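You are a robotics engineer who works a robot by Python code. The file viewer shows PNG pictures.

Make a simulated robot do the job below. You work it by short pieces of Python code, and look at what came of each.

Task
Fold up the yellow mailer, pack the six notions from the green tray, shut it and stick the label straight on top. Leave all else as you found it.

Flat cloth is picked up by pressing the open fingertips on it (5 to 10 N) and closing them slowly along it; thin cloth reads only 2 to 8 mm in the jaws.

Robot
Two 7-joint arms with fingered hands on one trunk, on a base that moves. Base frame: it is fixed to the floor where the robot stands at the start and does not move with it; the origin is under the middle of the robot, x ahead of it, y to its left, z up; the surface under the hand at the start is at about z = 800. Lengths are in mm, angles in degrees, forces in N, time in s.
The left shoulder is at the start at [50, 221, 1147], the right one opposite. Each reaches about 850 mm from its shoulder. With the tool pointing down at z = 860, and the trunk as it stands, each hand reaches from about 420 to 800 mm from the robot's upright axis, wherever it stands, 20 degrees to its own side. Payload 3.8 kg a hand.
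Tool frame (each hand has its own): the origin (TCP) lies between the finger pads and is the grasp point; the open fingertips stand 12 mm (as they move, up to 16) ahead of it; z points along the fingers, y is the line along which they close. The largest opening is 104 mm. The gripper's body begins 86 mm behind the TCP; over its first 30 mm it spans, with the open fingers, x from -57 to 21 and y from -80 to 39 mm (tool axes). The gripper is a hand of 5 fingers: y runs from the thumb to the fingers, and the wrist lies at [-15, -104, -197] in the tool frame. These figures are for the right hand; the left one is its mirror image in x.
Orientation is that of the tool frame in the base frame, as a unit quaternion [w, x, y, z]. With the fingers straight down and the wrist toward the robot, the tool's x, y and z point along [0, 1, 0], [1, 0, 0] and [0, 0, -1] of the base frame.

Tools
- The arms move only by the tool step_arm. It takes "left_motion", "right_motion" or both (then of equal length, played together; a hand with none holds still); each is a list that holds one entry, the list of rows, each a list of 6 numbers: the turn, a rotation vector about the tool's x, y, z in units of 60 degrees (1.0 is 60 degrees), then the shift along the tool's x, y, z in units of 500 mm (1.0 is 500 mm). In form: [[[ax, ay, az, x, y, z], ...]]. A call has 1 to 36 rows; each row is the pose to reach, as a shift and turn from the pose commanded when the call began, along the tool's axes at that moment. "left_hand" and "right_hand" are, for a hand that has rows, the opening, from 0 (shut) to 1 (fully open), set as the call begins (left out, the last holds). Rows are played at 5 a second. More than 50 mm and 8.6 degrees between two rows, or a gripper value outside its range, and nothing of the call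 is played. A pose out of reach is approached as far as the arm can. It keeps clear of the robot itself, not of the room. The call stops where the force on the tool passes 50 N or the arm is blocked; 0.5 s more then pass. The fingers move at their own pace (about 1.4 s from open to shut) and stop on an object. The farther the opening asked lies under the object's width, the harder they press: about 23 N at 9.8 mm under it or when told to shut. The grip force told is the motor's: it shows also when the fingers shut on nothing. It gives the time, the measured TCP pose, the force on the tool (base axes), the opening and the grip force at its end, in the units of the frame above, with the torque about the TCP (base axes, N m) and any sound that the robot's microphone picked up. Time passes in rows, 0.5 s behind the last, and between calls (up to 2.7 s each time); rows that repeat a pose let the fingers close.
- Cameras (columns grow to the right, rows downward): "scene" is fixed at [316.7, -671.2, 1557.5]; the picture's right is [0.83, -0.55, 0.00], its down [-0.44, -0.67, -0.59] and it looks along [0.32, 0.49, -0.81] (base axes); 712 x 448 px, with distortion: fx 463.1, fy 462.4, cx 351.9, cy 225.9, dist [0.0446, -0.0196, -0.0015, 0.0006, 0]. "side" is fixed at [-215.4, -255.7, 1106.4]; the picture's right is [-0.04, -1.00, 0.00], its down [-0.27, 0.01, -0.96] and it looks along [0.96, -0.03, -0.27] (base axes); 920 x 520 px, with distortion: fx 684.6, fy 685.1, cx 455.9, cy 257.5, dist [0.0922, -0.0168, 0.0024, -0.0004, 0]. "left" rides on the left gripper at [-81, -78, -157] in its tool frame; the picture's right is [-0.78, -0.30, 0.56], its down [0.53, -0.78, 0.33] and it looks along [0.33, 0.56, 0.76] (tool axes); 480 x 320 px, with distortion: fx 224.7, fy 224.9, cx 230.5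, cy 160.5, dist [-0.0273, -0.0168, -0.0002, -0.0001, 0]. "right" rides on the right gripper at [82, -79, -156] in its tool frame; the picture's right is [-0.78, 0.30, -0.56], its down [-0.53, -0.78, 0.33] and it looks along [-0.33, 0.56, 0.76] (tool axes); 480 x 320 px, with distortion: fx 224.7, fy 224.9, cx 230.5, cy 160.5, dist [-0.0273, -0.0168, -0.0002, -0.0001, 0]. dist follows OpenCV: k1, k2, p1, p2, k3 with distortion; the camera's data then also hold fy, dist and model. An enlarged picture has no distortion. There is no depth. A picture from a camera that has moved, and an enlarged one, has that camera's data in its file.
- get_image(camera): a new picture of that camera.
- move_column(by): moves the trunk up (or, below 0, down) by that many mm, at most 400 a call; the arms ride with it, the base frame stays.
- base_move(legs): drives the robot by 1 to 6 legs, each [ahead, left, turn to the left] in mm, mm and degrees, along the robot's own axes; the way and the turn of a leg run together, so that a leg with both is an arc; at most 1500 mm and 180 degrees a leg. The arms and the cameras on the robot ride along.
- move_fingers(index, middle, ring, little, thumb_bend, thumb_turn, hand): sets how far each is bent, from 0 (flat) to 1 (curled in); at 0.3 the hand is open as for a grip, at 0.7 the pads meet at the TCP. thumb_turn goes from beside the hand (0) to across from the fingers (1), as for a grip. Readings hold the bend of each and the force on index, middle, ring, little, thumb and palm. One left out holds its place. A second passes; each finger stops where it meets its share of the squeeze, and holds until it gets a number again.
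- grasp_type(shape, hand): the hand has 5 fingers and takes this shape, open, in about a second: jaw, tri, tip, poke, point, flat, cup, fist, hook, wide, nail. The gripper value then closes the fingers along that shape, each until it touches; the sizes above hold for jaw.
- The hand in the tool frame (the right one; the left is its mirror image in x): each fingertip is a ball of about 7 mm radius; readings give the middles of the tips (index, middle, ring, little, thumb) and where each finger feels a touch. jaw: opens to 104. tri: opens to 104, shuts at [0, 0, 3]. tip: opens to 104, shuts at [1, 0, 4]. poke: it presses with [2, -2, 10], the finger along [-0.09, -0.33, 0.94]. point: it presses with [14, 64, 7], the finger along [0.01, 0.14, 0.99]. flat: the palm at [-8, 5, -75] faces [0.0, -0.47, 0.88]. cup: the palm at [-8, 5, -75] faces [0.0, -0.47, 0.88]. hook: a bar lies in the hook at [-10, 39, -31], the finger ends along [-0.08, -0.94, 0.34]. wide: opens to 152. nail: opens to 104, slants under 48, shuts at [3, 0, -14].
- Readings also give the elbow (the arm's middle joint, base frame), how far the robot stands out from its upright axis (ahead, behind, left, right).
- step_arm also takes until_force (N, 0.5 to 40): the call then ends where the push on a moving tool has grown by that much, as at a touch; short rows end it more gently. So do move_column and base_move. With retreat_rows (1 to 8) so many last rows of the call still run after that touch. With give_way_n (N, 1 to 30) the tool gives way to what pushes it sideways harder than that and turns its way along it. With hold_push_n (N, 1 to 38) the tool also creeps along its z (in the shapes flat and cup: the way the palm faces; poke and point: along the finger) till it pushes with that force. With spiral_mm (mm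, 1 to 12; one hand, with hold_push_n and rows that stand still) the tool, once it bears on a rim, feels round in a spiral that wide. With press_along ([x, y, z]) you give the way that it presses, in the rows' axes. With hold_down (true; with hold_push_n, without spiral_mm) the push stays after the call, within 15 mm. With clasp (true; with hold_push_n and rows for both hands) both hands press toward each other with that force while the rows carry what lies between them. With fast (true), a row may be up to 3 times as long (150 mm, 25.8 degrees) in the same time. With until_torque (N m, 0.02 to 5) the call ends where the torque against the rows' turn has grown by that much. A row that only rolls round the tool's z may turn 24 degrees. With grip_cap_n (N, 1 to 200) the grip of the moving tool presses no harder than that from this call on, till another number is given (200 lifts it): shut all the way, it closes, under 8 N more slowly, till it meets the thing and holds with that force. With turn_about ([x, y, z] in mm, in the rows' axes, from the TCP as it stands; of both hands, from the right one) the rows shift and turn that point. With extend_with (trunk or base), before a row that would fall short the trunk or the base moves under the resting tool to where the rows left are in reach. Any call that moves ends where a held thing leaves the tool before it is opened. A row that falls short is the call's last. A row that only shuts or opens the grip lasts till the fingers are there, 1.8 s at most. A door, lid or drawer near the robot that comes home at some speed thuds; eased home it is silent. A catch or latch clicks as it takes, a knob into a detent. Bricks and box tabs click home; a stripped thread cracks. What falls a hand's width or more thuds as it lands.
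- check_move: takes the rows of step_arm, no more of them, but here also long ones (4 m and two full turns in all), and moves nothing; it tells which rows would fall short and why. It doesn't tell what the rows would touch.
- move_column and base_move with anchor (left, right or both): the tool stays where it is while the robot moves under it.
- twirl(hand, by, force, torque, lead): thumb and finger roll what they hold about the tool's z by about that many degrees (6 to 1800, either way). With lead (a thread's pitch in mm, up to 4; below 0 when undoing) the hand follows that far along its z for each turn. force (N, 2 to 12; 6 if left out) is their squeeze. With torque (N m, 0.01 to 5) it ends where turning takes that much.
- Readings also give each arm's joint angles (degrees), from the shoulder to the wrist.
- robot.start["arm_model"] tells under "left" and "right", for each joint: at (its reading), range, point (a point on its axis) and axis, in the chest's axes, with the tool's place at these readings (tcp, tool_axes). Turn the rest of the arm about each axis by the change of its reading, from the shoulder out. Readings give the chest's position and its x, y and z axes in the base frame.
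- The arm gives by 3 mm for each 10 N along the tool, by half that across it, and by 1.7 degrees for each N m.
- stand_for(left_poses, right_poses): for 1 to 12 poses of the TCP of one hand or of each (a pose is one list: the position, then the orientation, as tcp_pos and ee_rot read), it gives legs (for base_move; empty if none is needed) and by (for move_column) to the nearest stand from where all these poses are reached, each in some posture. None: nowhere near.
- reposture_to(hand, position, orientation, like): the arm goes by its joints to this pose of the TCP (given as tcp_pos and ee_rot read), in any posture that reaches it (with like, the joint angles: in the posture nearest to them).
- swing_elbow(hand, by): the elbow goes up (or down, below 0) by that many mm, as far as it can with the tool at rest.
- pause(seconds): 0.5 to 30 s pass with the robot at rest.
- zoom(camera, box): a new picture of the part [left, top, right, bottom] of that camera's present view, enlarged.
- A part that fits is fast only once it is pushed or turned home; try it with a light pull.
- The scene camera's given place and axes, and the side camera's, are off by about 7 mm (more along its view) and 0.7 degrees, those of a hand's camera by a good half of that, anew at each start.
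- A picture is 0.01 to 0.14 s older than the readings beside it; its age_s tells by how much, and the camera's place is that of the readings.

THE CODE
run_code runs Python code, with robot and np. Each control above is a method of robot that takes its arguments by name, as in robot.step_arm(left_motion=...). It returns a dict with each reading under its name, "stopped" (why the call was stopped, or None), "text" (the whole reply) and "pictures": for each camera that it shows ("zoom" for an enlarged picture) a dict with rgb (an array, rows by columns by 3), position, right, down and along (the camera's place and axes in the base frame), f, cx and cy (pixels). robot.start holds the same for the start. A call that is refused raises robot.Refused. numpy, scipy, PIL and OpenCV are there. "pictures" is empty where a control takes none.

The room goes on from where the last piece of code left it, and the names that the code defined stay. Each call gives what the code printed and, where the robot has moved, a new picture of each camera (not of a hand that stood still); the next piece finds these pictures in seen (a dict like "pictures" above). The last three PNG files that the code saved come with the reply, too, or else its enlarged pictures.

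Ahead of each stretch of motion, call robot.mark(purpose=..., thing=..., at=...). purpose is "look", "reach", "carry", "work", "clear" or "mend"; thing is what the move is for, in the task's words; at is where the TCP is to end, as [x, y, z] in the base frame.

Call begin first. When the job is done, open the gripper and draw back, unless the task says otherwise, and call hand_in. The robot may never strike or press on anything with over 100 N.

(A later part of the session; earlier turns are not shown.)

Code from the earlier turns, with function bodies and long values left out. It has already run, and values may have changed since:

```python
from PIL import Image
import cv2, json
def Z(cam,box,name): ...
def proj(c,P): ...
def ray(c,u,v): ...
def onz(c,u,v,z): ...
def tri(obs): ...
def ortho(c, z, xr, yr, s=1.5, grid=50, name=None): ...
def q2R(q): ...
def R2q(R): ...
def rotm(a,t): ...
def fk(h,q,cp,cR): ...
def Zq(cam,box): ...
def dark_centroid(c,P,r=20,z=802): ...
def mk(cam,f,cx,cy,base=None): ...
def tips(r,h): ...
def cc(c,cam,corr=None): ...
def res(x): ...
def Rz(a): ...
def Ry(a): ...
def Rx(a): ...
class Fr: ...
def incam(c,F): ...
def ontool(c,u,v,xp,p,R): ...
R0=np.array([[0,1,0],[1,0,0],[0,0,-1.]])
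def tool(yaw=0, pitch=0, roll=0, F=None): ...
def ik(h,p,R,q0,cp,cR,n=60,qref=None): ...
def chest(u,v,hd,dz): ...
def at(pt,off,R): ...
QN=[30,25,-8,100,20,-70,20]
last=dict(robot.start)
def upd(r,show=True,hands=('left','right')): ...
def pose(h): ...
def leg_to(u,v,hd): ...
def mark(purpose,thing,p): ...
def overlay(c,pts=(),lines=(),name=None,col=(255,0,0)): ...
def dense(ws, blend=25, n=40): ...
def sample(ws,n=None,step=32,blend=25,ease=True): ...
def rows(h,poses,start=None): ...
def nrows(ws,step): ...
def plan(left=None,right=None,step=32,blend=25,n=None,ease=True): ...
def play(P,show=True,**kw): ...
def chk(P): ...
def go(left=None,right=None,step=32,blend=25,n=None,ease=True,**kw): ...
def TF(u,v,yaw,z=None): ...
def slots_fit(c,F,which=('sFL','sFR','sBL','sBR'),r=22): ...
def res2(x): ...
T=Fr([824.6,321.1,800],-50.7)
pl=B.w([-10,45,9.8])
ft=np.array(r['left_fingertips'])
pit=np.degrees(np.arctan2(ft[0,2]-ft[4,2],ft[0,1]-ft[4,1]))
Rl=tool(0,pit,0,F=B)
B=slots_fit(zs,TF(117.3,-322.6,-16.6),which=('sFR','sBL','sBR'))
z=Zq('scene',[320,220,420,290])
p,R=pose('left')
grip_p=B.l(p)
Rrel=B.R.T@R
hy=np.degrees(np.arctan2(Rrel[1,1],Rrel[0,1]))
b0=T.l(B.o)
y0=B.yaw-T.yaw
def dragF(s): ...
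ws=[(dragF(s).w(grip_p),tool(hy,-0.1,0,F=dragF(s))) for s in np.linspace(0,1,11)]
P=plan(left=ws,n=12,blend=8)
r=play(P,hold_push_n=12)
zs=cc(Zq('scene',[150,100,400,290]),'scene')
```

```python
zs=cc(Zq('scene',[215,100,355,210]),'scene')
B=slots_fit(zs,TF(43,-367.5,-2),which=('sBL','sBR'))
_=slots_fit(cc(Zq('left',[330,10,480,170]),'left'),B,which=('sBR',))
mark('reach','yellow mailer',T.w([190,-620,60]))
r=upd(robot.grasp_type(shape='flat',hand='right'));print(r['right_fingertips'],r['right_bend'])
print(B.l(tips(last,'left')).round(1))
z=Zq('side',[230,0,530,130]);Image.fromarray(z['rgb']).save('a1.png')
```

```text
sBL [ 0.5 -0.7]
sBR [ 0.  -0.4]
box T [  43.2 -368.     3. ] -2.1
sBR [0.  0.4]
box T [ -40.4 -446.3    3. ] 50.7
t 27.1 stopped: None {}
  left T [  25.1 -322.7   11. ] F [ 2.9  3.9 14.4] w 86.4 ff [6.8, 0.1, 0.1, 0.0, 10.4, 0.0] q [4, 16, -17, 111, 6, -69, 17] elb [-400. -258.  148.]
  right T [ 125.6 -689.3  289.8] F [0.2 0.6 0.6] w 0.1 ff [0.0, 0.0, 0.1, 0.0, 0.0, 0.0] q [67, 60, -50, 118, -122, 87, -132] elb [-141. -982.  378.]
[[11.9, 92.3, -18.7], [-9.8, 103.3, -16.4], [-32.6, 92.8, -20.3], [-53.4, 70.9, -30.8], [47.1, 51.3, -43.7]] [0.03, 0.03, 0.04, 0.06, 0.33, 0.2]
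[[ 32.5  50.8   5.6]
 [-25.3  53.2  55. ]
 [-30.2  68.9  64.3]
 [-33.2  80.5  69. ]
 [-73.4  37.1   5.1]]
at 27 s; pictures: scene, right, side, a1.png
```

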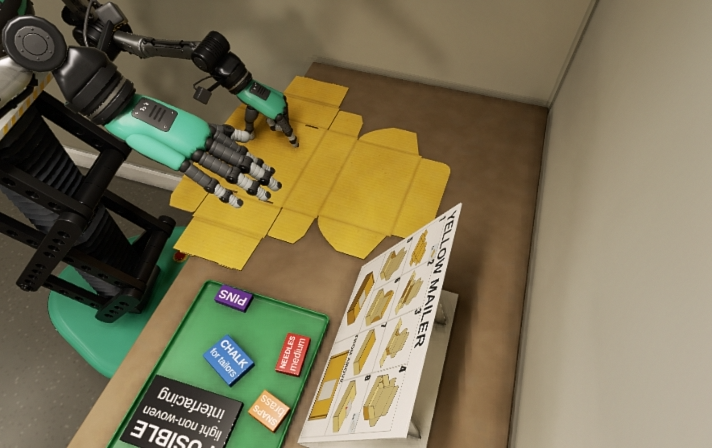

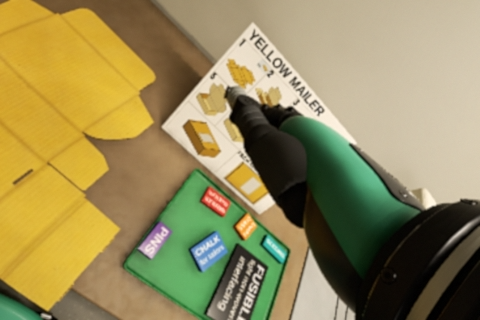

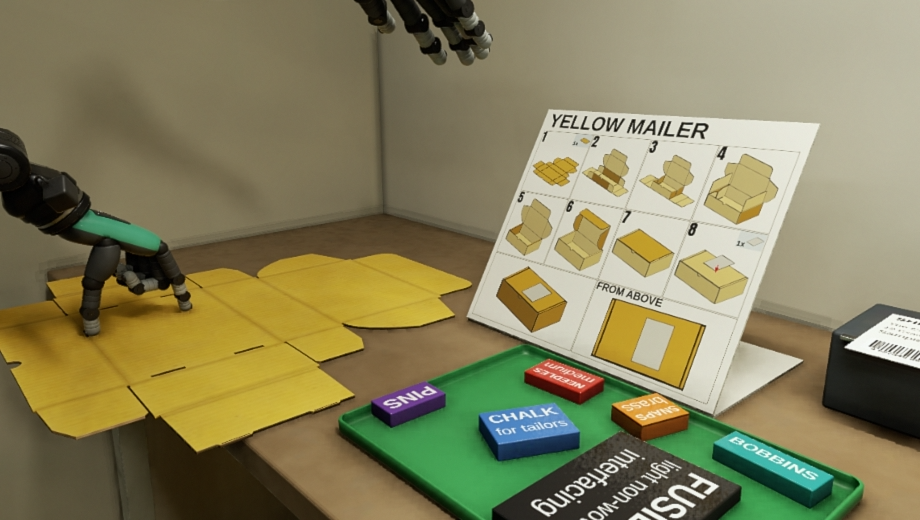

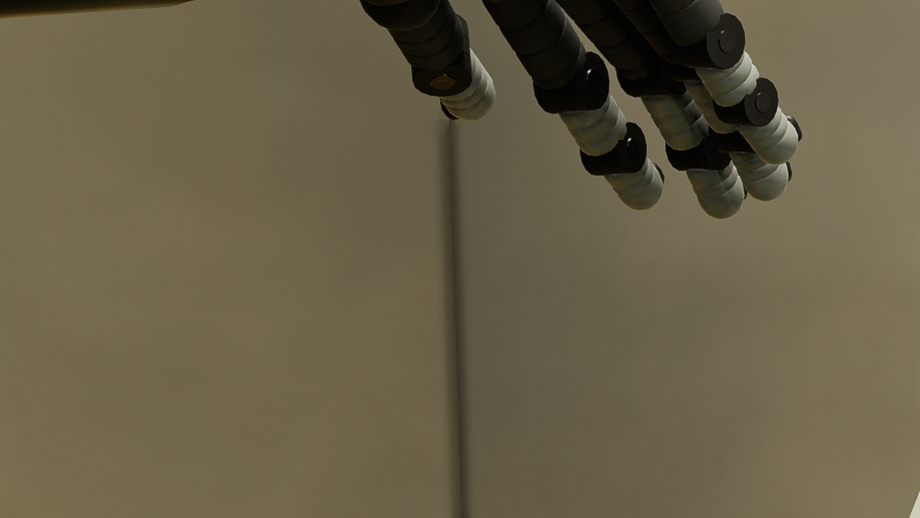

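```python
def mir(P): return [(x,-y) for x,y in P]
earF=[(-83,125.5),(-83,197),(-87,201),(-139.5,201),(-151,176),(-155,125.5)];earB=[(-x,y) for x,y in earF]
dust=[(161,118.5),(162,128),(168,143),(178,155),(200,172),(226,187.5),(281.5,187.5),(306,118.5)]
inn=[(-77,215),(-73.3,290.3),(-58,290.3),(-56,294),(-28,294),(-26,290.3),(26,290.3),(28,294),(56,294),(58,290.3),(73.3,290.3),(77,215)]
PAN={'base':(None,None,None,[(-80,-129),(-80,129),(80,129),(80,-129)]),
'F':('base',(-80,0),(0,1),[(-80,-125.5),(-80,125.5),(-158,125.5),(-158,-125.5)]),
'Bk':('base',(80,0),(0,-1),[(80,-125.5),(80,125.5),(158.5,125.5),(158.5,-125.5)]),
'lid':('Bk',(158.5,0),(0,-1),[(158.5,-118.5),(158.5,118.5),(313,118.5),(313,-118.5)]),
'tuck':('lid',(313,0),(0,-1),[(313,-113),(313,113),(365,113),(378,107),(385,92),(385,-92),(378,-107),(365,-113)])}
for s,m,sg in(('L',lambda p:p,1),('R',mir,-1)):
    PAN['F'+s]=('F',(0,125.5*sg),(sg,0),m(earF));PAN['B'+s]=('Bk',(0,125.5*sg),(sg,0),m(earB));PAN['D'+s]=('lid',(0,118.5*sg),(sg,0),m(dust))
    PAN['O'+s]=('base',(0,129*sg),(sg,0),m([(-80,129),(-80,208),(80,208),(80,129)]))
    PAN['S'+s]=('O'+s,(0,208*sg),(sg,0),m([(-77,208),(-77,215),(77,215),(77,208)]))
    PAN['I'+s]=('S'+s,(0,215*sg),(sg,0),m(inn))
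HZ=-1.5
def panT(ang,F=None,tilt=0):
    F=F or B;out={}
    Rb=F.R;ob=F.o+[0,0,0]
    if tilt:
        Rt=T.R@Ry(-tilt)@T.R.T;pv=T.w([-1.5,0,0]);Rb=Rt@Rb;ob=pv+Rt@(ob-pv)
    for n,(par,pt,ax,poly) in PAN.items():
        if par is None: out[n]=(Rb,ob);continue
        Rp,op=out[par];Ri=rotm(np.array([*ax,0.]),np.radians(ang.get(n,0)));c=np.array([*pt,HZ])
        out[n]=(Rp@Ri,op+Rp@(c-Ri@c))
    return out
def outlines(ang,F=None,tilt=0,z=0,only=None):
    return [np.array([[*p,z] for p in PAN[n][3]+PAN[n][3][:1]])@R.T+o for n,(R,o) in panT(ang,F,tilt).items() if only is None or n in only]
def polydist(Q,poly):
    poly=np.array(poly,float);a=poly;b=np.roll(poly,-1,0);ab=b-a
    t=np.clip(((Q[:,None,:2]-a)*ab).sum(-1)/(ab*ab).sum(-1),0,1);d=np.linalg.norm(Q[:,None,:2]-a-t[...,None]*ab,axis=-1).min(1)
    ins=np.array([cv2.pointPolygonTest(poly.astype(np.float32),(float(q[0]),float(q[1])),False)>0 for q in Q]);d[ins]=0
    return np.hypot(d,np.maximum(np.abs(Q[:,2]+1.5)-1.5,0))
BODY=[('palm',(0,-45,-122),(5,22,-90),18,17),('palm',(-32,-45,-122),(-38,15,-92),18,17),('flange',(-15,-58,-138),(-15,-104,-197),40,46),('cam',(84,-83,-163),(90,-92,-175),26,26)]
def chain(n,pts,rs): return [(n,pts[i],pts[i+1],rs[i],rs[i+1]) for i in range(len(pts)-1)]
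FLAT=chain('index',[(8,32,-81),(11,70,-48),(13,96,-23)],[10,10,7.5])+chain('middle',[(-10,36,-86),(-10,78,-49),(-10,107,-20)],[10,10,7.5])+chain('ring',[(-28,32,-83),(-31,70,-49),(-33,96,-24)],[10,10,7.5])+chain('little',[(-45,24,-80),(-54,74,-34)],[10,7.5])+chain('thumb',[(22,-26,-92),(35,10,-70),(43,55,-43)],[16,13,8])
IDX=chain('index',[(8,32,-81),(7,46,-33),(6,56,-10),(6,59,3)],[10,10,9,7.5]);THB=chain('thumb',[(0,-26,-88),(0,-41,-48),(0,-53,-15),(0,-59,2)],[18,14,11,8])
JAW=IDX+THB+chain('middle',[(-10,36,-86),(-10,65,-40),(-11,68,-10),(-11,59,4)],[10,10,9,7.5])+chain('ring',[(-28,32,-83),(-28,58,-42),(-28,63,-14),(-28,60,0)],[10,10,9,7.5])+chain('little',[(-45,24,-80),(-44,45,-48),(-43,57,-19)],[10,10,7.5])
CURL=sum([chain('curl',[(x,32,-83),(x,22,-32),(x,-5,-50)],[10,10,8]) for x in(-10,-27,-42)],[])
TIP=chain('index',[(8,32,-81),(3,46,-33),(1,56,-10),(0,58,3)],[10,10,9,7.5])+THB+CURL
def spheres(h,shape,p,R):
    C=[];r=[];nm=[]
    for n,a,b,ra,rb in shape+BODY:
        a=np.array(a,float);b=np.array(b,float);k=max(2,int(np.linalg.norm(b-a)/6)+1)
        for t in np.linspace(0,1,k): C.append(a+(b-a)*t);r.append(ra+(rb-ra)*t);nm.append(n)
    C=np.array(C)*([1,1,1] if h=='right' else [-1,1,1]);return C@R.T+p,np.array(r),nm
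def clear(h,shape,p,R,ang,F=None,tilt=0,thr=12,other=None):
    C,r,nm=spheres(h,shape,p,R);out={}
    for n,(Rp,op) in panT(ang,F,tilt).items():
        d=polydist((C-op)@Rp,PAN[n][3])-r;i=d.argmin()
        if d[i]<thr: out[n]=(round(float(d[i]),1),nm[i])
    Q=T.l(C);d=np.where(Q[:,0]>-1.5,Q[:,2],np.hypot(Q[:,0]+1.5,np.maximum(np.maximum(Q[:,2],-30-Q[:,2]),0)))-r;i=d.argmin()
    if d[i]<thr: out['TABLE']=(round(float(d[i]),1),nm[i])
    d=-Q[:,1]-r;i=d.argmin()
    if d[i]<40: out['WALL']=(round(float(d[i]),1),nm[i])
    e1=np.array([142,0,245.]);L=np.linalg.norm(e1);e1/=L;e3=np.array([-e1[2],0,e1[0]]);Q2=Q-[320,0,3]
    d=polydist(np.c_[Q2@e1,Q2[:,1],Q2@e3],[(0,-580),(L,-580),(L,-902),(0,-902)])-r;i=d.argmin()
    if d[i]<25: out['CARD']=(round(float(d[i]),1),nm[i])
    d=np.linalg.norm(np.maximum(np.maximum([60,-1030,0]-Q,Q-[302,-698,28]),0),axis=1)-r;i=d.argmin()
    if d[i]<15: out['TRAY']=(round(float(d[i]),1),nm[i])
    if other:
        C2,r2,n2=spheres(*other);D=np.linalg.norm(C[:,None]-C2[None],axis=-1)-r[:,None]-r2[None];i,j=np.unravel_index(D.argmin(),D.shape)
        if D[i,j]<30: out['HAND']=(round(float(D[i,j]),1),nm[i],n2[j])
    return out
def ftool(yaw,slope,roll,F=None):
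    # flat hand: finger axis at this yaw, sloping down by slope, rolled about the finger axis
    F=F or B
    return F.R@Rz(yaw)@Ry(slope)@Rx(roll)@Ry(-42)@R0
IT=np.array([13,96,-23.])
def fpose(pt,yaw,slope,roll,off=IT,F=None):
    F=F or B;R=ftool(yaw,slope,roll,F);return F.w(pt)-R@off,R
Lh=('left',TIP,*pose('left'))
pre=fpose([180,-205,9],62,27,0);ins=fpose([212,-122,9],62,27,0)
print(clear('right',FLAT,*pre,{},thr=15),clear('right',FLAT,*pre,{},tilt=10),clear('right',FLAT,*ins,{},tilt=11))
def lidpose(a):
    s=np.clip(a/100,0,1);r=132-22*s;off=11
    pt=[80+r*np.cos(np.radians(a))+off*np.sin(np.radians(a)),-122+12*s,r*np.sin(np.radians(a))-off*np.cos(np.radians(a))]
    return fpose(pt,62+36*s,27-7*s,-65*s)
cp_=np.array(last['chest position']);cR_=np.array(last['chest axes']).T
q,e,pts=ik('right',*pre,QN,cp_,cR_,qref=QN);print('pre',q.round(0),e);qpre=q
for a in(10,25,45,70,90,105,120):
    p,R=lidpose(a);q,e,pts=ik('right',p,R,q,cp_,cR_,qref=QN)
    print(a,clear('right',FLAT,p,R,{'Bk':a},other=Lh),q.round(0),round(e,1),'L:',{k:v for k,v in clear(*Lh,{'Bk':a},thr=25).items() if k in('Bk','lid','tuck','DL')})
```

```text
{'TABLE': (4.4, 'middle'), 'TRAY': (3.9, 'thumb')} {'TABLE': (4.4, 'middle'), 'TRAY': (3.9, 'thumb')} {'BR': (-4.6, 'thumb'), 'DR': (-8.5, 'middle'), 'TABLE': (4.4, 'middle')}
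pre [ 23.  16.  -2.  68.  63. -60. -68.] 0.006409719603010357
10 {'lid': (0.5, 'middle'), 'BR': (4.2, 'thumb'), 'DR': (-9.2, 'ring'), 'TABLE': (7.2, 'index')} [ 37.   7.  -5.  49.  59. -56. -79.] 0.0 L: {}
25 {'lid': (-0.8, 'middle'), 'BR': (11.6, 'thumb'), 'DR': (-9.6, 'ring')} [ 38.   8.  -6.  52.  60. -60. -89.] 0.0 L: {}
45 {'lid': (-1.3, 'middle'), 'DR': (-10.0, 'ring')} [  38.   10.   -7.   59.   63.  -66. -102.] 0.0 L: {}
70 {'lid': (0.0, 'index'), 'DR': (-10.0, 'index')} [  36.   11.   -7.   67.   68.  -72. -118.] 0.0 L: {}
90 {'lid': (2.0, 'index'), 'DR': (2.0, 'index')} [  33.   10.   -6.   72.   72.  -76. -133.] 0.0 L: {}
105 {'lid': (2.4, 'index'), 'DR': (3.7, 'index')} [  30.   10.   -6.   77.   74.  -78. -140.] 0.0 L: {}
120 {'lid': (2.7, 'index'), 'DR': (2.7, 'thumb')} [  24.   12.   -8.   84.   75.  -76. -138.] 0.0 L: {'Bk': (9.9, 'index'), 'lid': (-0.4, 'palm'), 'DL': (22.5, 'curl')}
at 27 s; pictures: none, as the robot has not moved
```

```python
pre=fpose([180,-203,9.5],62,30,0)
up=(pre[0]+T.R@[-45,-25,110],pre[1])
qup,e,_=ik('right',*up,QN,cp_,cR_,qref=[20,22,-15,95,45,-65,-30]);print(qup.round(0),e)
q0=np.array(last['right_joint angles'])
for s in np.linspace(0,1,9):
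    p,R,pts,_=fk('right',q0+(qup-q0)*s,cp_,cR_);print(round(s,2),T.l(p).round(0),T.l(pts[5]).round(0),clear('right',FLAT,p,R,{},other=Lh))
chk({'right':[up]})
```

```text
[ 15.  29.  -3.  97.  63. -70. -45.] 0.0005004998903134206
0.0 [ 125. -689.  290.] [  26. -722.  488.] {}
0.12 [  81. -568.  317.] [  39. -721.  474.] {}
0.25 [  60. -505.  411.] [  52. -724.  457.] {}
0.38 [  99. -523.  511.] [  64. -730.  436.] {}
0.5 [ 190. -601.  541.] [  76. -741.  410.] {}
0.62 [ 279. -689.  465.] [  84. -755.  378.] {}
0.75 [ 308. -738.  313.] [  89. -773.  341.] {}
0.88 [ 252. -729.  161.] [  87. -794.  298.] {}
1.0 [ 137. -686.   80.] [  78. -817.  251.] {}
right hand would fall short: row 1 (row 1: joint 7 at its end (1 is at the shoulder); short by 66.0 mm and 15.0 degrees; another posture of the arm reaches the last pose; with extend_with the robot looks for a place from which the rows are in reach)
right fingertips at the last pose, as now bent (base frame): [[467.0, -194.0, 921.0], [482.0, -214.0, 921.0], [476.0, -237.0, 924.0], [457.0, -263.0, 933.0], [420.0, -172.0, 938.0]]
at 29 s; pictures: scene, side
```

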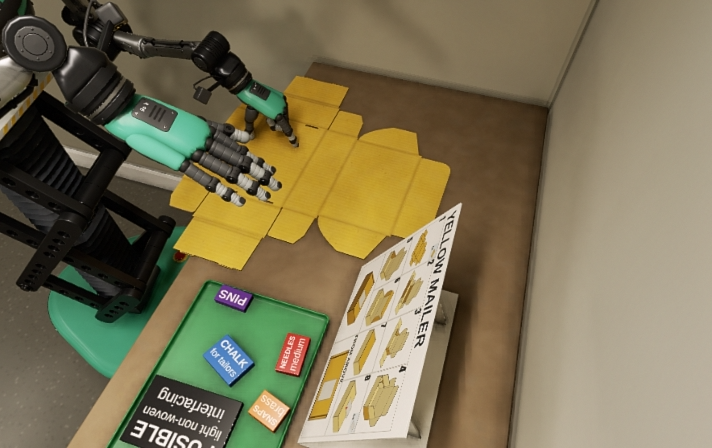

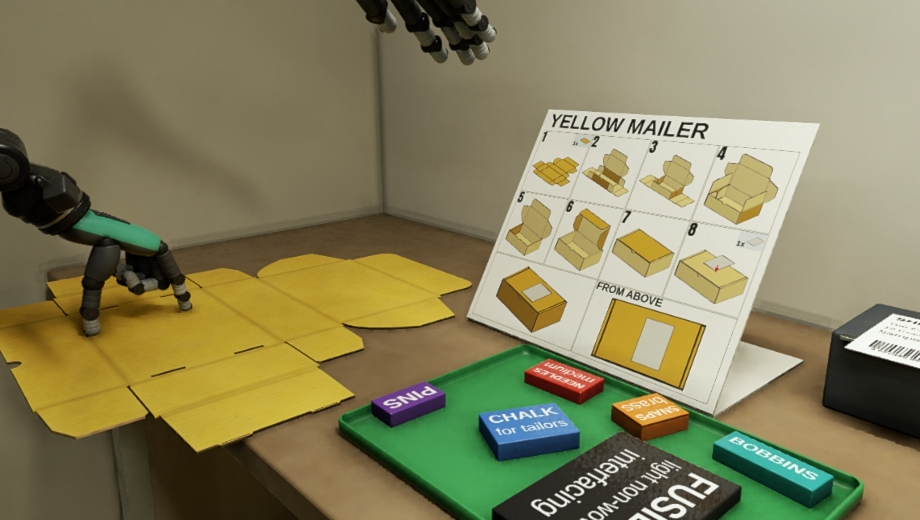

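```python
up=(pre[0]+T.R@[-80,-25,150],pre[1])
qup,e,_=ik('right',*up,QN,cp_,cR_,qref=[15,25,-20,100,45,-65,-20]);print(qup.round(0),e)
mark('reach','yellow mailer lid',pre[0])
try:
    r=upd(robot.reposture_to(hand='right',position=[float(x) for x in up[0]],orientation=R2q(up[1]),like=[float(x) for x in qup]));print(r['right_fingertips'],r['right_bend'])
except robot.Refused as e: print('refused',e)
```

```text
[ 10.  35.  -2. 109.  66. -71. -36.] 0.0006470757573571976
t 34.4 stopped: None {}
  left T [  25.1 -322.9   11.1] F [ 2.7  4.  14.2] w 86.9 ff [7.8, 0.1, 0.0, 0.0, 9.9, 0.1] q [4, 16, -17, 111, 6, -69, 17] elb [-400. -258.  148.]
  right T [ 102.  -686.2  120.9] F [ 0.6 -0.7 -0.7] w 0.1 ff [0.0, 0.1, 0.1, 0.0, 0.0, 0.1] q [10, 36, -2, 110, 67, -70, -35] elb [-251. -931.  198.]
[[10.6, 93.4, -21.4], [-10.9, 107.2, -18.9], [-32.1, 96.3, -24.0], [-54.4, 76.5, -35.4], [40.7, 56.0, -47.5]] [0.01, 0.0, 0.0, 0.0, 0.7, 0.0]
at 34 s; pictures: scene, right, side
```

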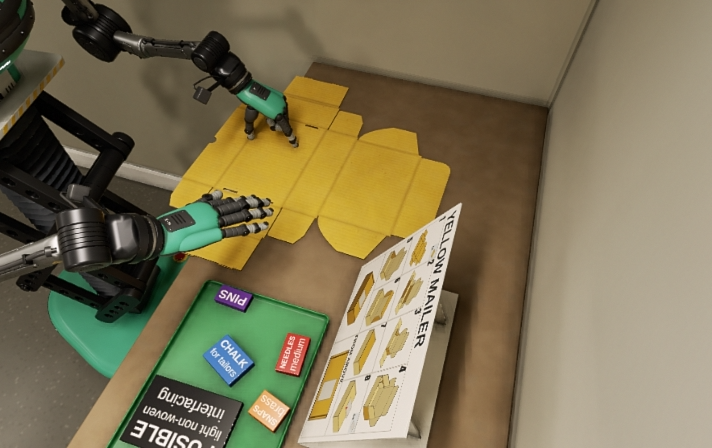

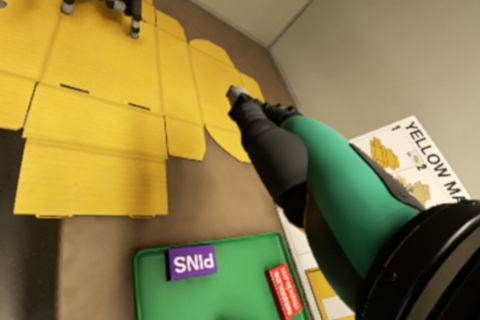

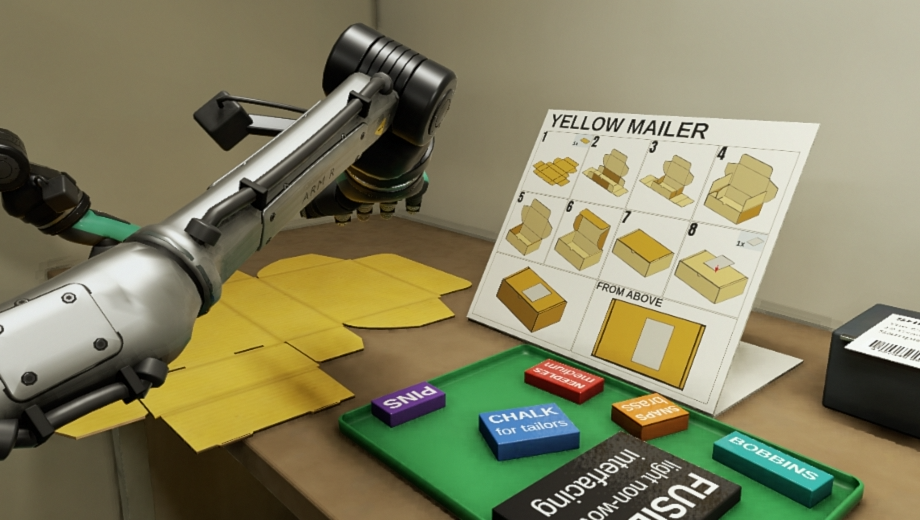

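```python
FLAT=chain('index',[(8,32,-81),(10,68,-47),(10.6,93.4,-21.4)],[10,10,7.5])+chain('middle',[(-10,36,-86),(-10,78,-48),(-11,107,-19)],[10,10,7.5])+chain('ring',[(-28,32,-83),(-31,70,-49),(-32,96,-24)],[10,10,7.5])+chain('little',[(-45,24,-80),(-54,76,-35)],[10,7.5])+chain('thumb',[(22,-26,-92),(35,10,-70),(41,56,-47.5)],[16,13,8])
IT=np.array([10.6,93.4,-21.4])
def fpose(pt,yaw,slope,roll,off=None,F=None):
    F=F or B;R=ftool(yaw,slope,roll,F);return F.w(pt)-R@(IT if off is None else np.array(off,float)),R
def tilted(ps,a,up=0):
    Rt=T.R@Ry(-a)@T.R.T;pv=T.w([-1.5,0,0]);return pv+Rt@(ps[0]+[0,0,up]-pv),Rt@ps[1]
Lflat=pose('left')
pre=fpose([182,-200,9.5],62,30,0)
print(clear('right',FLAT,*pre,{},tilt=0,thr=15),clear('right',FLAT,*pre,{},tilt=11,thr=15))
P=plan(right=[(pre[0]+T.R@[-12,-12,35],pre[1]),pre],n=10)
P['left']=[tilted(Lflat,11*s,0.5*s) for s in np.clip((np.arange(1,11)-1)/8,0,1)]
mark('work','yellow mailer',tilted(Lflat,11)[0])
r=play(P)
```

```text
{'DR': (13.5, 'middle'), 'TABLE': (5.0, 'index')} {'BR': (13.9, 'thumb'), 'TABLE': (5.0, 'index')}
t 37.3 stopped: None {}
  right T [ 183.9 -655.7  -29.8] F [-0.2 -0.2  0.2] w 0.1 ff [0.1, 0.0, 0.0, 0.0, 0.0, 0.0] q [25, 23, -14, 69, 67, -56, -60] elb [-191. -856.  188.]
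  left T [  21.2 -325.3   17.3] F [ 1.8  2.4 13.4] w 88.5 ff [2.5, 0.1, 0.0, 0.0, 18.9, 0.0] q [-4, 18, -16, 116, 2, -56, 19] elb [-441. -258.  150.]
at 37 s; pictures: scene, right, left, side
```

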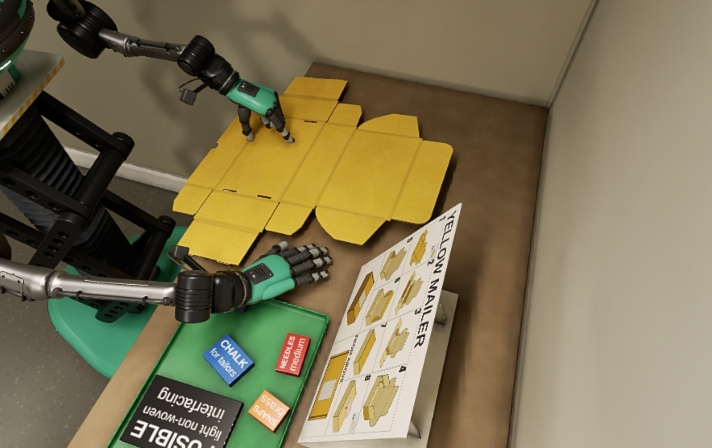

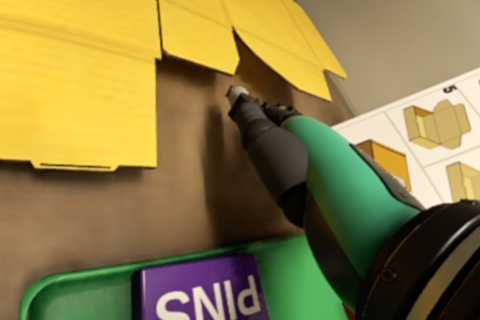

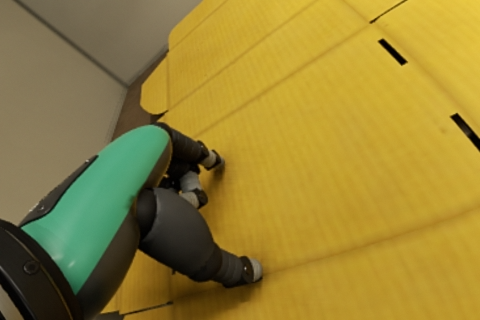

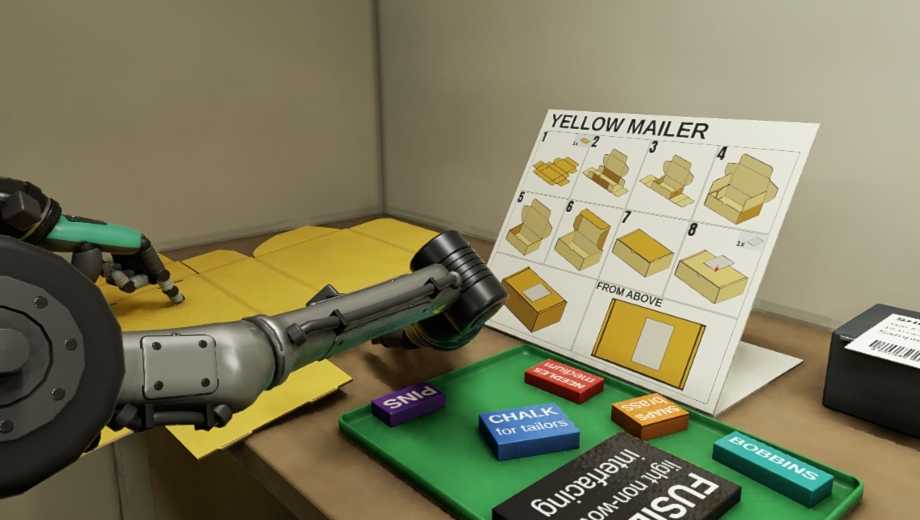

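```python
def view(cam,box,ang,name,F=None,tilt=0,hands=True,only=None,z=0):
    c=cc(Zq(cam,box),cam)
    tp=list(tips(last,'left'))+list(tips(last,'right')) if hands else []
    overlay(c,tp,outlines(ang,F,tilt,z=z,only=only),name);return c
c1=view('scene',[240,70,480,270],{},'a1',tilt=10)
c2=view('side',[150,200,450,330],{},'a2',tilt=10)
c3=view('right',[120,0,380,150],{},'a3',tilt=10)
```

```text
at 40 s; pictures: a1.png, a2.png, a3.png
```

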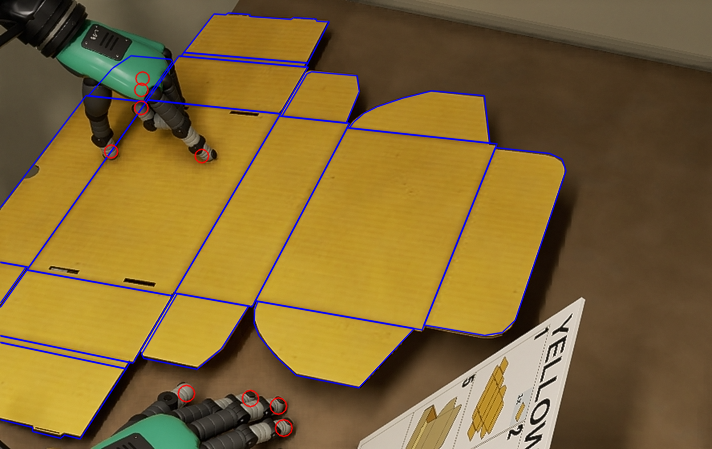

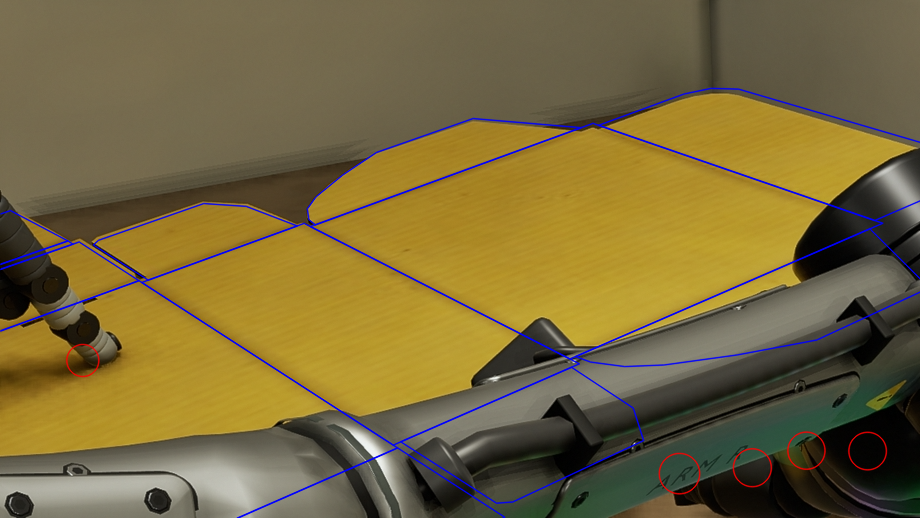

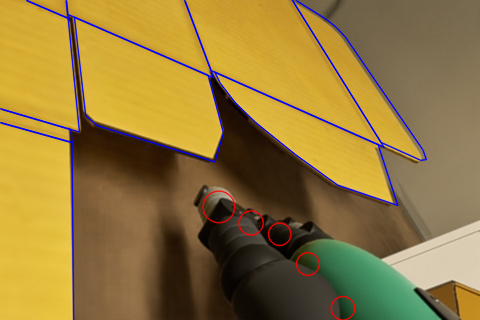

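```python
def touchpose(h,shape,ps,ang,pans,main,gap=0,sign=-1,F=None):
    # shift the pose along the main panel's normal till the hand just touches the named panels from their outer (sign -1) or inner side
    TT=panT(ang,F);nrm=TT[main][0][:,2]*sign;p,R=ps
    def d(s):
        C,r,nm=spheres(h,shape,p+nrm*s,R);return min((polydist((C-TT[n][1])@TT[n][0],PAN[n][3])-r).min() for n in pans)
    s=45.
    for it in range(60):
        dd=d(s)-gap
        if dd<0.1:break
        s-=max(dd,0.1)
    return p+nrm*s,R
KA=[12,30,50,75,105,130];KV=np.array([[148,-138,62,24,0],[142,-128,68,14,-15],[132,-118,78,12,-30],[120,-108,90,14,-50],[112,-105,100,18,-62],[110,-105,102,20,-66]])
def lidpose(a):
    r,y,yaw,sl,ro=[np.interp(a,KA,KV[:,k]) for k in range(5)]
    ps=fpose([80+r*np.cos(np.radians(a)),y,r*np.sin(np.radians(a))],yaw,sl,ro)
    return touchpose('right',FLAT,ps,{'Bk':a},['Bk','lid','DR','BR'],'lid')
ins=fpose([226,-146,8],62,27,0)
print(clear('right',FLAT,*ins,{},tilt=10,thr=15))
q=last['right_joint angles']
for a in(20,25,30,40,50,65,80,95,110,120):
    p,R=lidpose(a);q,e,pts=ik('right',p,R,q,cp_,cR_,qref=QN)
    print(a,B.l(p+R@IT).round(0),clear('right',FLAT,p,R,{'Bk':a},other=Lh),q.round(0),round(e,1))
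_=chk({'right':[ins]+[lidpose(a) for a in(22,35,50,65,80,95,110)]})
```

```text
{'DR': (-4.5, 'middle'), 'TABLE': (3.5, 'index'), 'CARD': (11.7, 'little')}
20 [ 232. -134.    8.] {'DR': (0.0, 'middle'), 'TABLE': (3.8, 'index'), 'CARD': (16.5, 'little'), 'TRAY': (-1.6, 'flange')} [ 44.   4.   8.  32.  62. -54. -98.] 0.0
25 [ 228. -131.   22.] {'DR': (0.0, 'middle'), 'TRAY': (4.2, 'flange')} [  44.    3.   10.   32.   64.  -56. -104.] 0.0
30 [ 224. -128.   35.] {'DR': (0.0, 'middle'), 'TRAY': (10.1, 'flange')} [  44.    3.   11.   33.   66.  -58. -111.] 0.0
40 [ 211. -123.   57.] {'DR': (0.0, 'middle')} [  44.    4.   10.   37.   67.  -62. -116.] 0.0
50 [ 192. -118.   79.] {'DR': (0.0, 'middle')} [  42.    4.    8.   43.   68.  -67. -121.] 0.0
65 [ 157. -112.  102.] {'DR': (0.0, 'index')} [  39.    5.    3.   53.   70.  -72. -127.] 0.0
80 [ 120. -108.  113.] {'lid': (9.0, 'index'), 'DR': (0.0, 'thumb')} [  36.    6.   -0.   62.   72.  -76. -134.] 0.0
95 [  86. -106.  116.] {'lid': (7.0, 'index'), 'DR': (0.0, 'thumb')} [  33.    8.   -3.   69.   73.  -79. -137.] 0.0
110 [  54. -105.  109.] {'lid': (4.5, 'index'), 'DR': (0.1, 'thumb')} [  30.    9.   -6.   75.   75.  -80. -140.] 0.0
120 [  36. -105.  103.] {'lid': (5.0, 'index'), 'DR': (0.0, 'thumb')} [  27.   10.   -7.   80.   75.  -79. -141.] 0.0
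every row is in reach
right fingertips at the last pose, as now bent (base frame): [[517.0, -51.0, 912.0], [532.0, -41.0, 931.0], [538.0, -52.0, 951.0], [539.0, -77.0, 974.0], [476.0, -84.0, 899.0]]
at 43 s; pictures: scene, left, side
```

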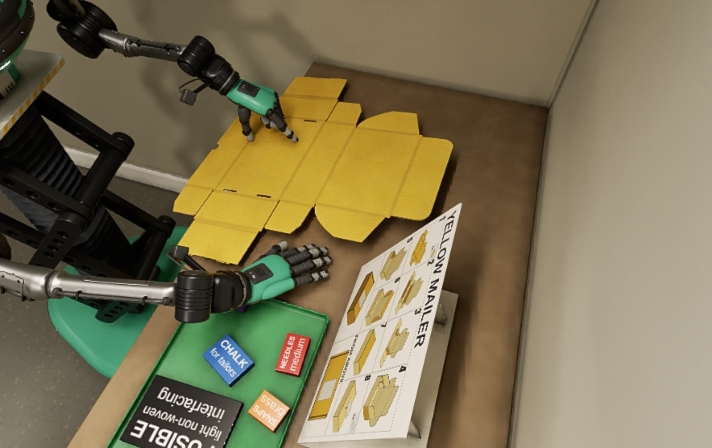

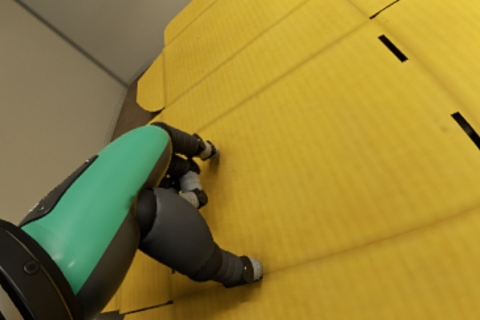

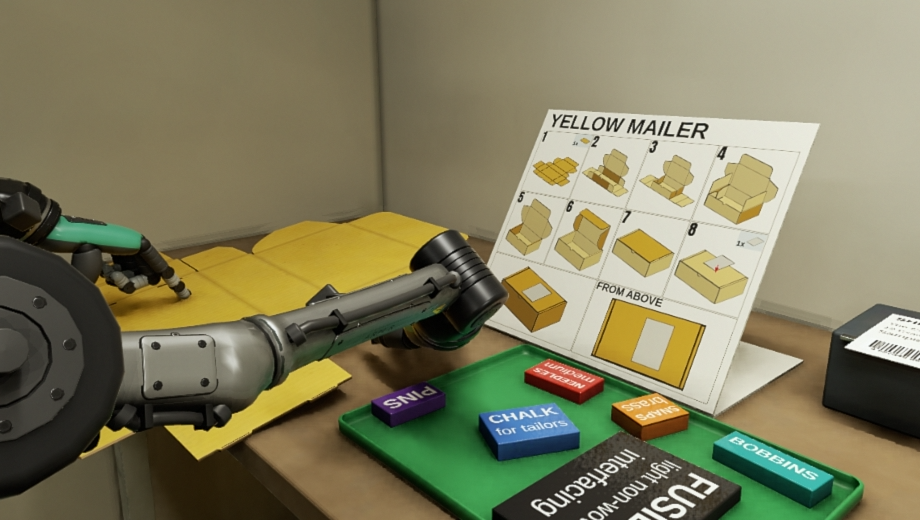

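```python
KV=np.array([[146,-146,62,27,0],[140,-132,66,20,-10],[130,-118,78,14,-32],[120,-104,92,14,-55],[112,-100,102,18,-66],[110,-100,104,20,-68]])
for a in(28,35,50): print(a,clear('right',FLAT,*lidpose(a),{'Bk':a}))
mark('work','yellow mailer back wall',lidpose(50)[0])
P=plan(right=[ins]+[lidpose(a) for a in(28,35,42,50)],n=16,blend=10)
Lnow=pose('left');Lhold=(Lflat[0],T.R@Ry(1.0)@T.R.T@Lflat[1])
k0=7
Ls=sample([Lnow,Lhold],n=7)
P['left']=[Lnow]*k0+Ls+[Lhold]*(16-k0-7)
print([B.l(p+R@IT).round(0).tolist() for p,R in P['right']])
r=play(P);print(r.get('right_touch'),r['right_fingertips'],r.get('left_touch'))
c1=view('scene',[200,60,440,270],{'Bk':50},'a1')
c2=view('side',[100,100,450,330],{'Bk':50},'a2')
c3=view('left',[130,0,480,230],{'Bk':50},'a3')
```

```text
28 {'DR': (0.0, 'middle')}
35 {'DR': (0.0, 'middle')}
50 {'DR': (0.0, 'middle')}
[[185.0, -198.0, 7.0], [191.0, -190.0, 8.0], [201.0, -177.0, 8.0], [215.0, -160.0, 8.0], [226.0, -145.0, 9.0], [226.0, -141.0, 16.0], [226.0, -136.0, 23.0], [224.0, -133.0, 30.0], [220.0, -130.0, 38.0], [216.0, -128.0, 46.0], [212.0, -125.0, 52.0], [207.0, -123.0, 59.0], [201.0, -121.0, 66.0], [196.0, -119.0, 71.0], [194.0, -118.0, 74.0], [193.0, -118.0, 75.0]]
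t 46.6 stopped: None {}
  right T [ 263.9 -571.2   34.2] F [ 1.6 -0.8 -1.6] w 0.1 ff [0.1, 2.7, 0.1, 0.1, 0.0, 0.0] q [42, 12, -11, 45, 83, -60, -119] elb [-127. -791.  226.]
  left T [  26.1 -323.5   10.8] F [-0.2  0.8 14. ] w 85.7 ff [6.7, 0.0, 0.1, 0.0, 11.5, 0.1] q [4, 17, -17, 111, 6, -69, 17] elb [-400. -256.  150.]
[None, [-7.6, 76.9, -56.6], None, None, None] [[10.9, 94.6, -21.6], [-10.1, 107.0, -19.7], [-32.1, 96.3, -24.0], [-54.4, 76.7, -36.6], [40.7, 56.0, -47.5]] [[-1.4, 60.7, 6.0], None, None, None, [-2.4, -57.7, 8.6]]
at 48 s; pictures: scene, right, left, side, a1.png, a2.png, a3.png
```

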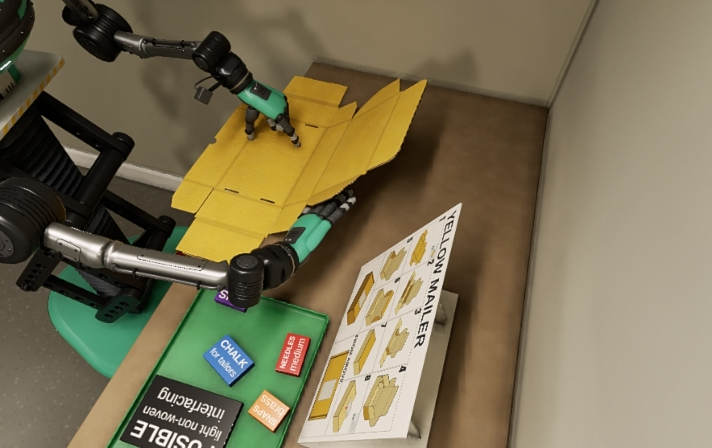

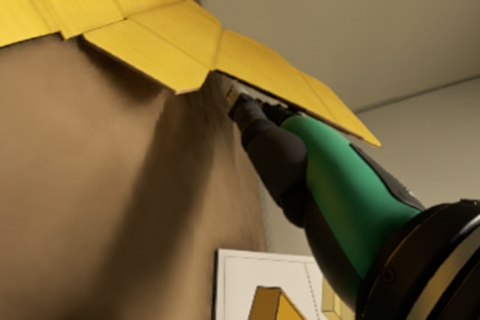

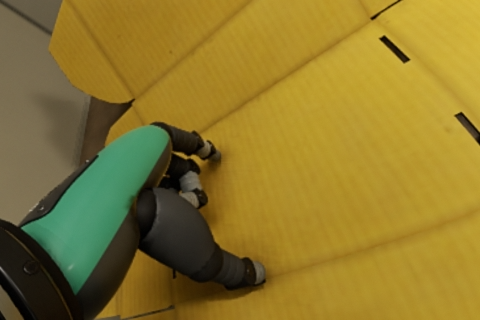

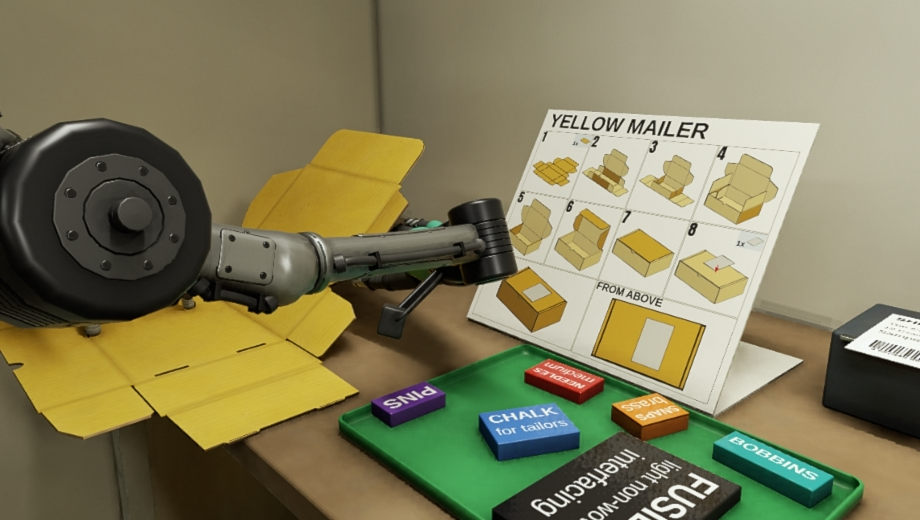

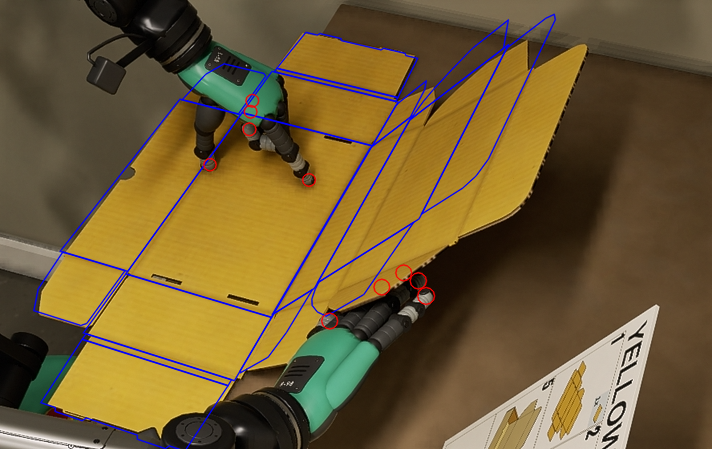

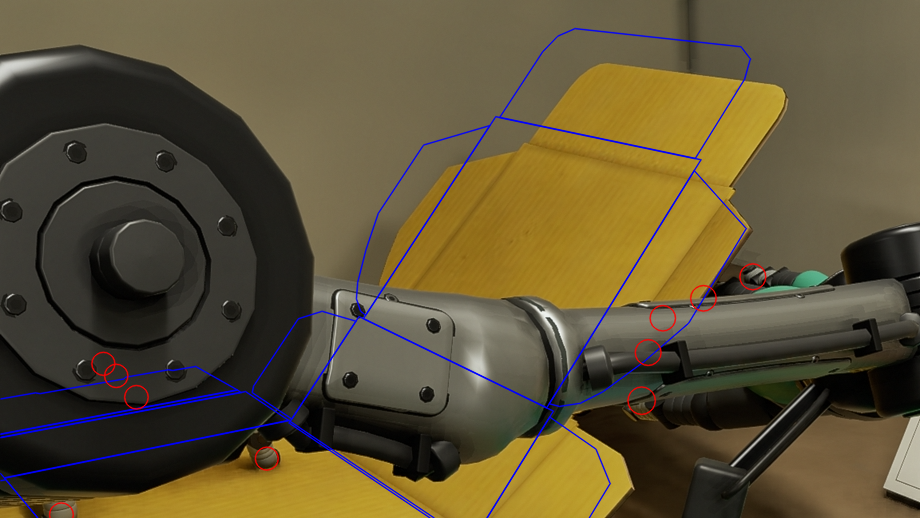

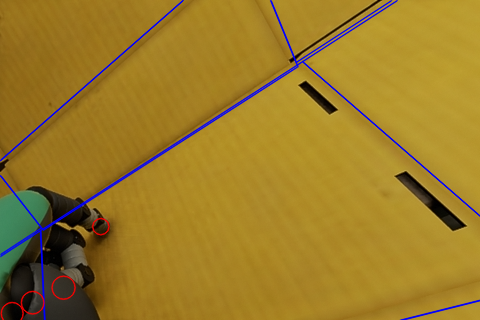

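```python
def lidpose(a):
    r,y,yaw,sl,ro=[np.interp(a,KA,KV[:,k]) for k in range(5)]
    ps=fpose([80+r*np.cos(np.radians(a)),y,r*np.sin(np.radians(a))],yaw,sl,ro)
    return touchpose('right',FLAT,ps,{'Bk':a},['Bk','lid'],'lid')
for a in(55,70,90,108): print(a,B.l(lidpose(a)[0]+lidpose(a)[1]@IT).round(0),clear('right',FLAT,*lidpose(a),{'Bk':a,'DR':20},other=Lh))
mark('work','yellow mailer back wall',lidpose(108)[0])
r=go(right=[lidpose(a) for a in(55,65,75,85,95,102,108)],step=22,blend=10);print(r.get('right_touch'),r['left_finger forces'],r['left_ft_force'])
c1=view('scene',[180,20,420,270],{'Bk':108},'a1')
c2=view('side',[0,50,450,380],{'Bk':108},'a2')
c3=view('left',[130,0,480,230],{'Bk':108},'a3')
```

```text
55 [ 165. -115.   97.] {'lid': (0.1, 'middle'), 'DR': (-0.9, 'middle')}
70 [ 135. -107.  110.] {'lid': (0.0, 'middle'), 'DR': (-0.2, 'middle')}
90 [  89. -102.  116.] {'lid': (0.0, 'index'), 'DR': (0.2, 'index')}
108 [  54. -100.  109.] {'lid': (0.0, 'index'), 'DR': (3.7, 'index')}
t 51.5 stopped: None {}
  right T [ 180.2 -514.8  107.7] F [1.1 0.7 0.7] w 95.8 ff [1.8, 0.0, 0.0, 0.0, 0.0, 0.1] q [32, 16, -16, 73, 85, -74, -144] elb [-163. -815.  197.]
[[16.4, 102.0, -34.9], None, None, None, None] [7.5, 0.0, 0.0, 0.0, 9.4, 0.0] [2.5, -0.3, 14.5]
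at 53 s; pictures: scene, right, side, a1.png, a2.png, a3.png
```

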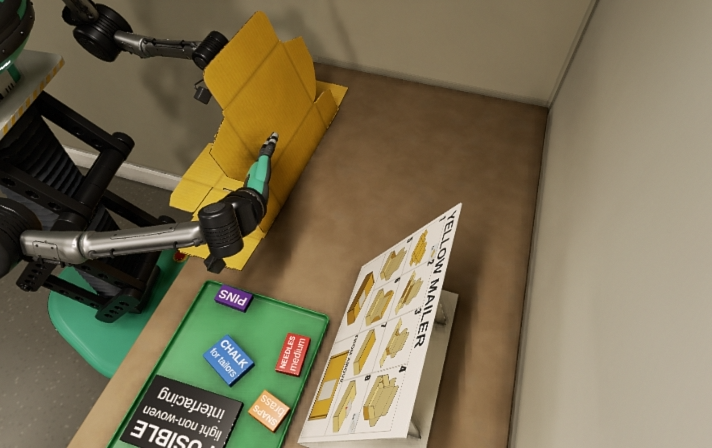

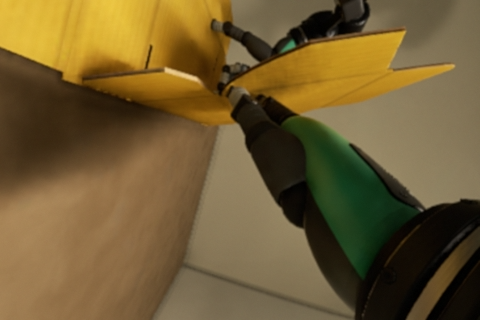

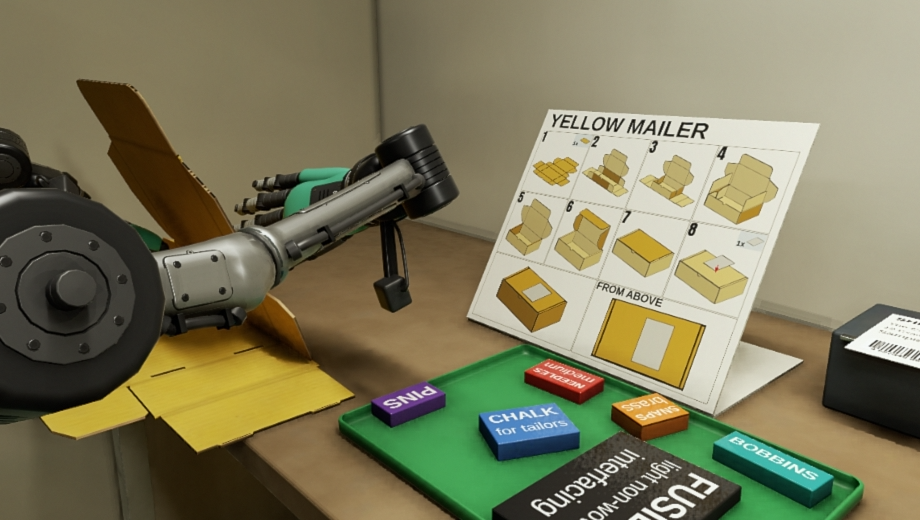

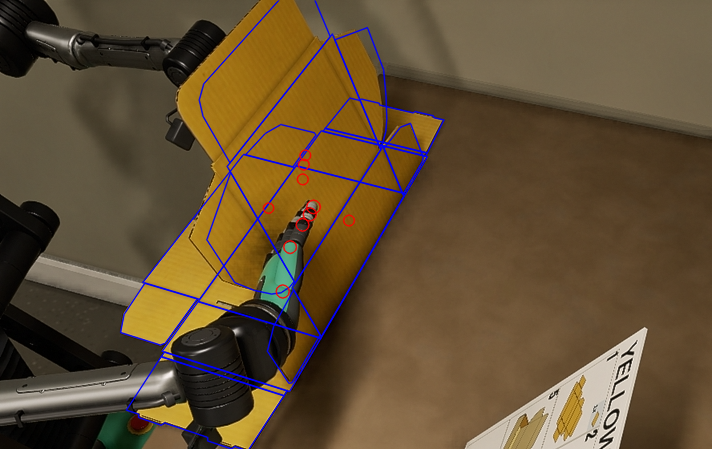

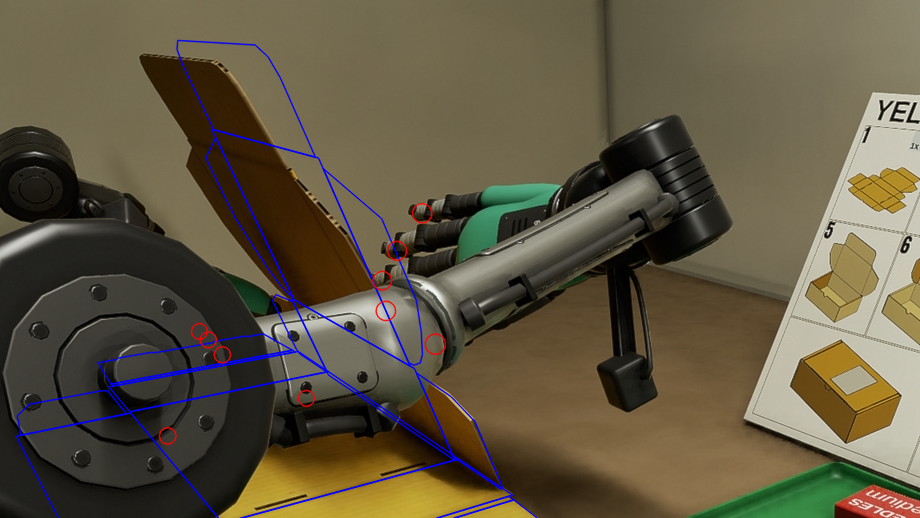

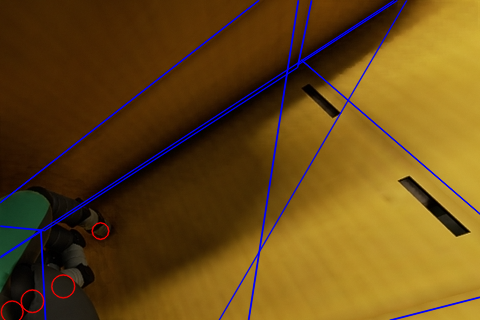

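```python
mark('clear','yellow mailer back wall',lidpose(75)[0])
r=go(right=[lidpose(a) for a in(100,90,82,75)],step=18,blend=10);print(r.get('right_touch'),r['left_finger forces'],r['left_ft_force'])
c1=view('scene',[180,20,420,270],{'Bk':85,'DR':10},'a1')
c2=view('side',[0,50,450,380],{'Bk':85,'DR':10},'a2')
c3=view('right',[60,0,480,200],{'Bk':85,'DR':10},'a3')
```

```text
t 55.1 stopped: None {}
  right T [ 233.  -539.3   94.9] F [ 1.8 -0.   1.3] w 0.0 ff [1.0, 0.1, 0.0, 0.0, 0.0, 0.0] q [38, 14, -13, 61, 85, -69, -136] elb [-143. -801.  212.]
[[16.7, 98.6, -31.2], None, None, None, None] [7.3, 0.0, 0.0, 0.0, 9.3, 0.0] [2.7, -1.0, 15.3]
at 56 s; pictures: scene, right, side, a1.png, a2.png, a3.png
```

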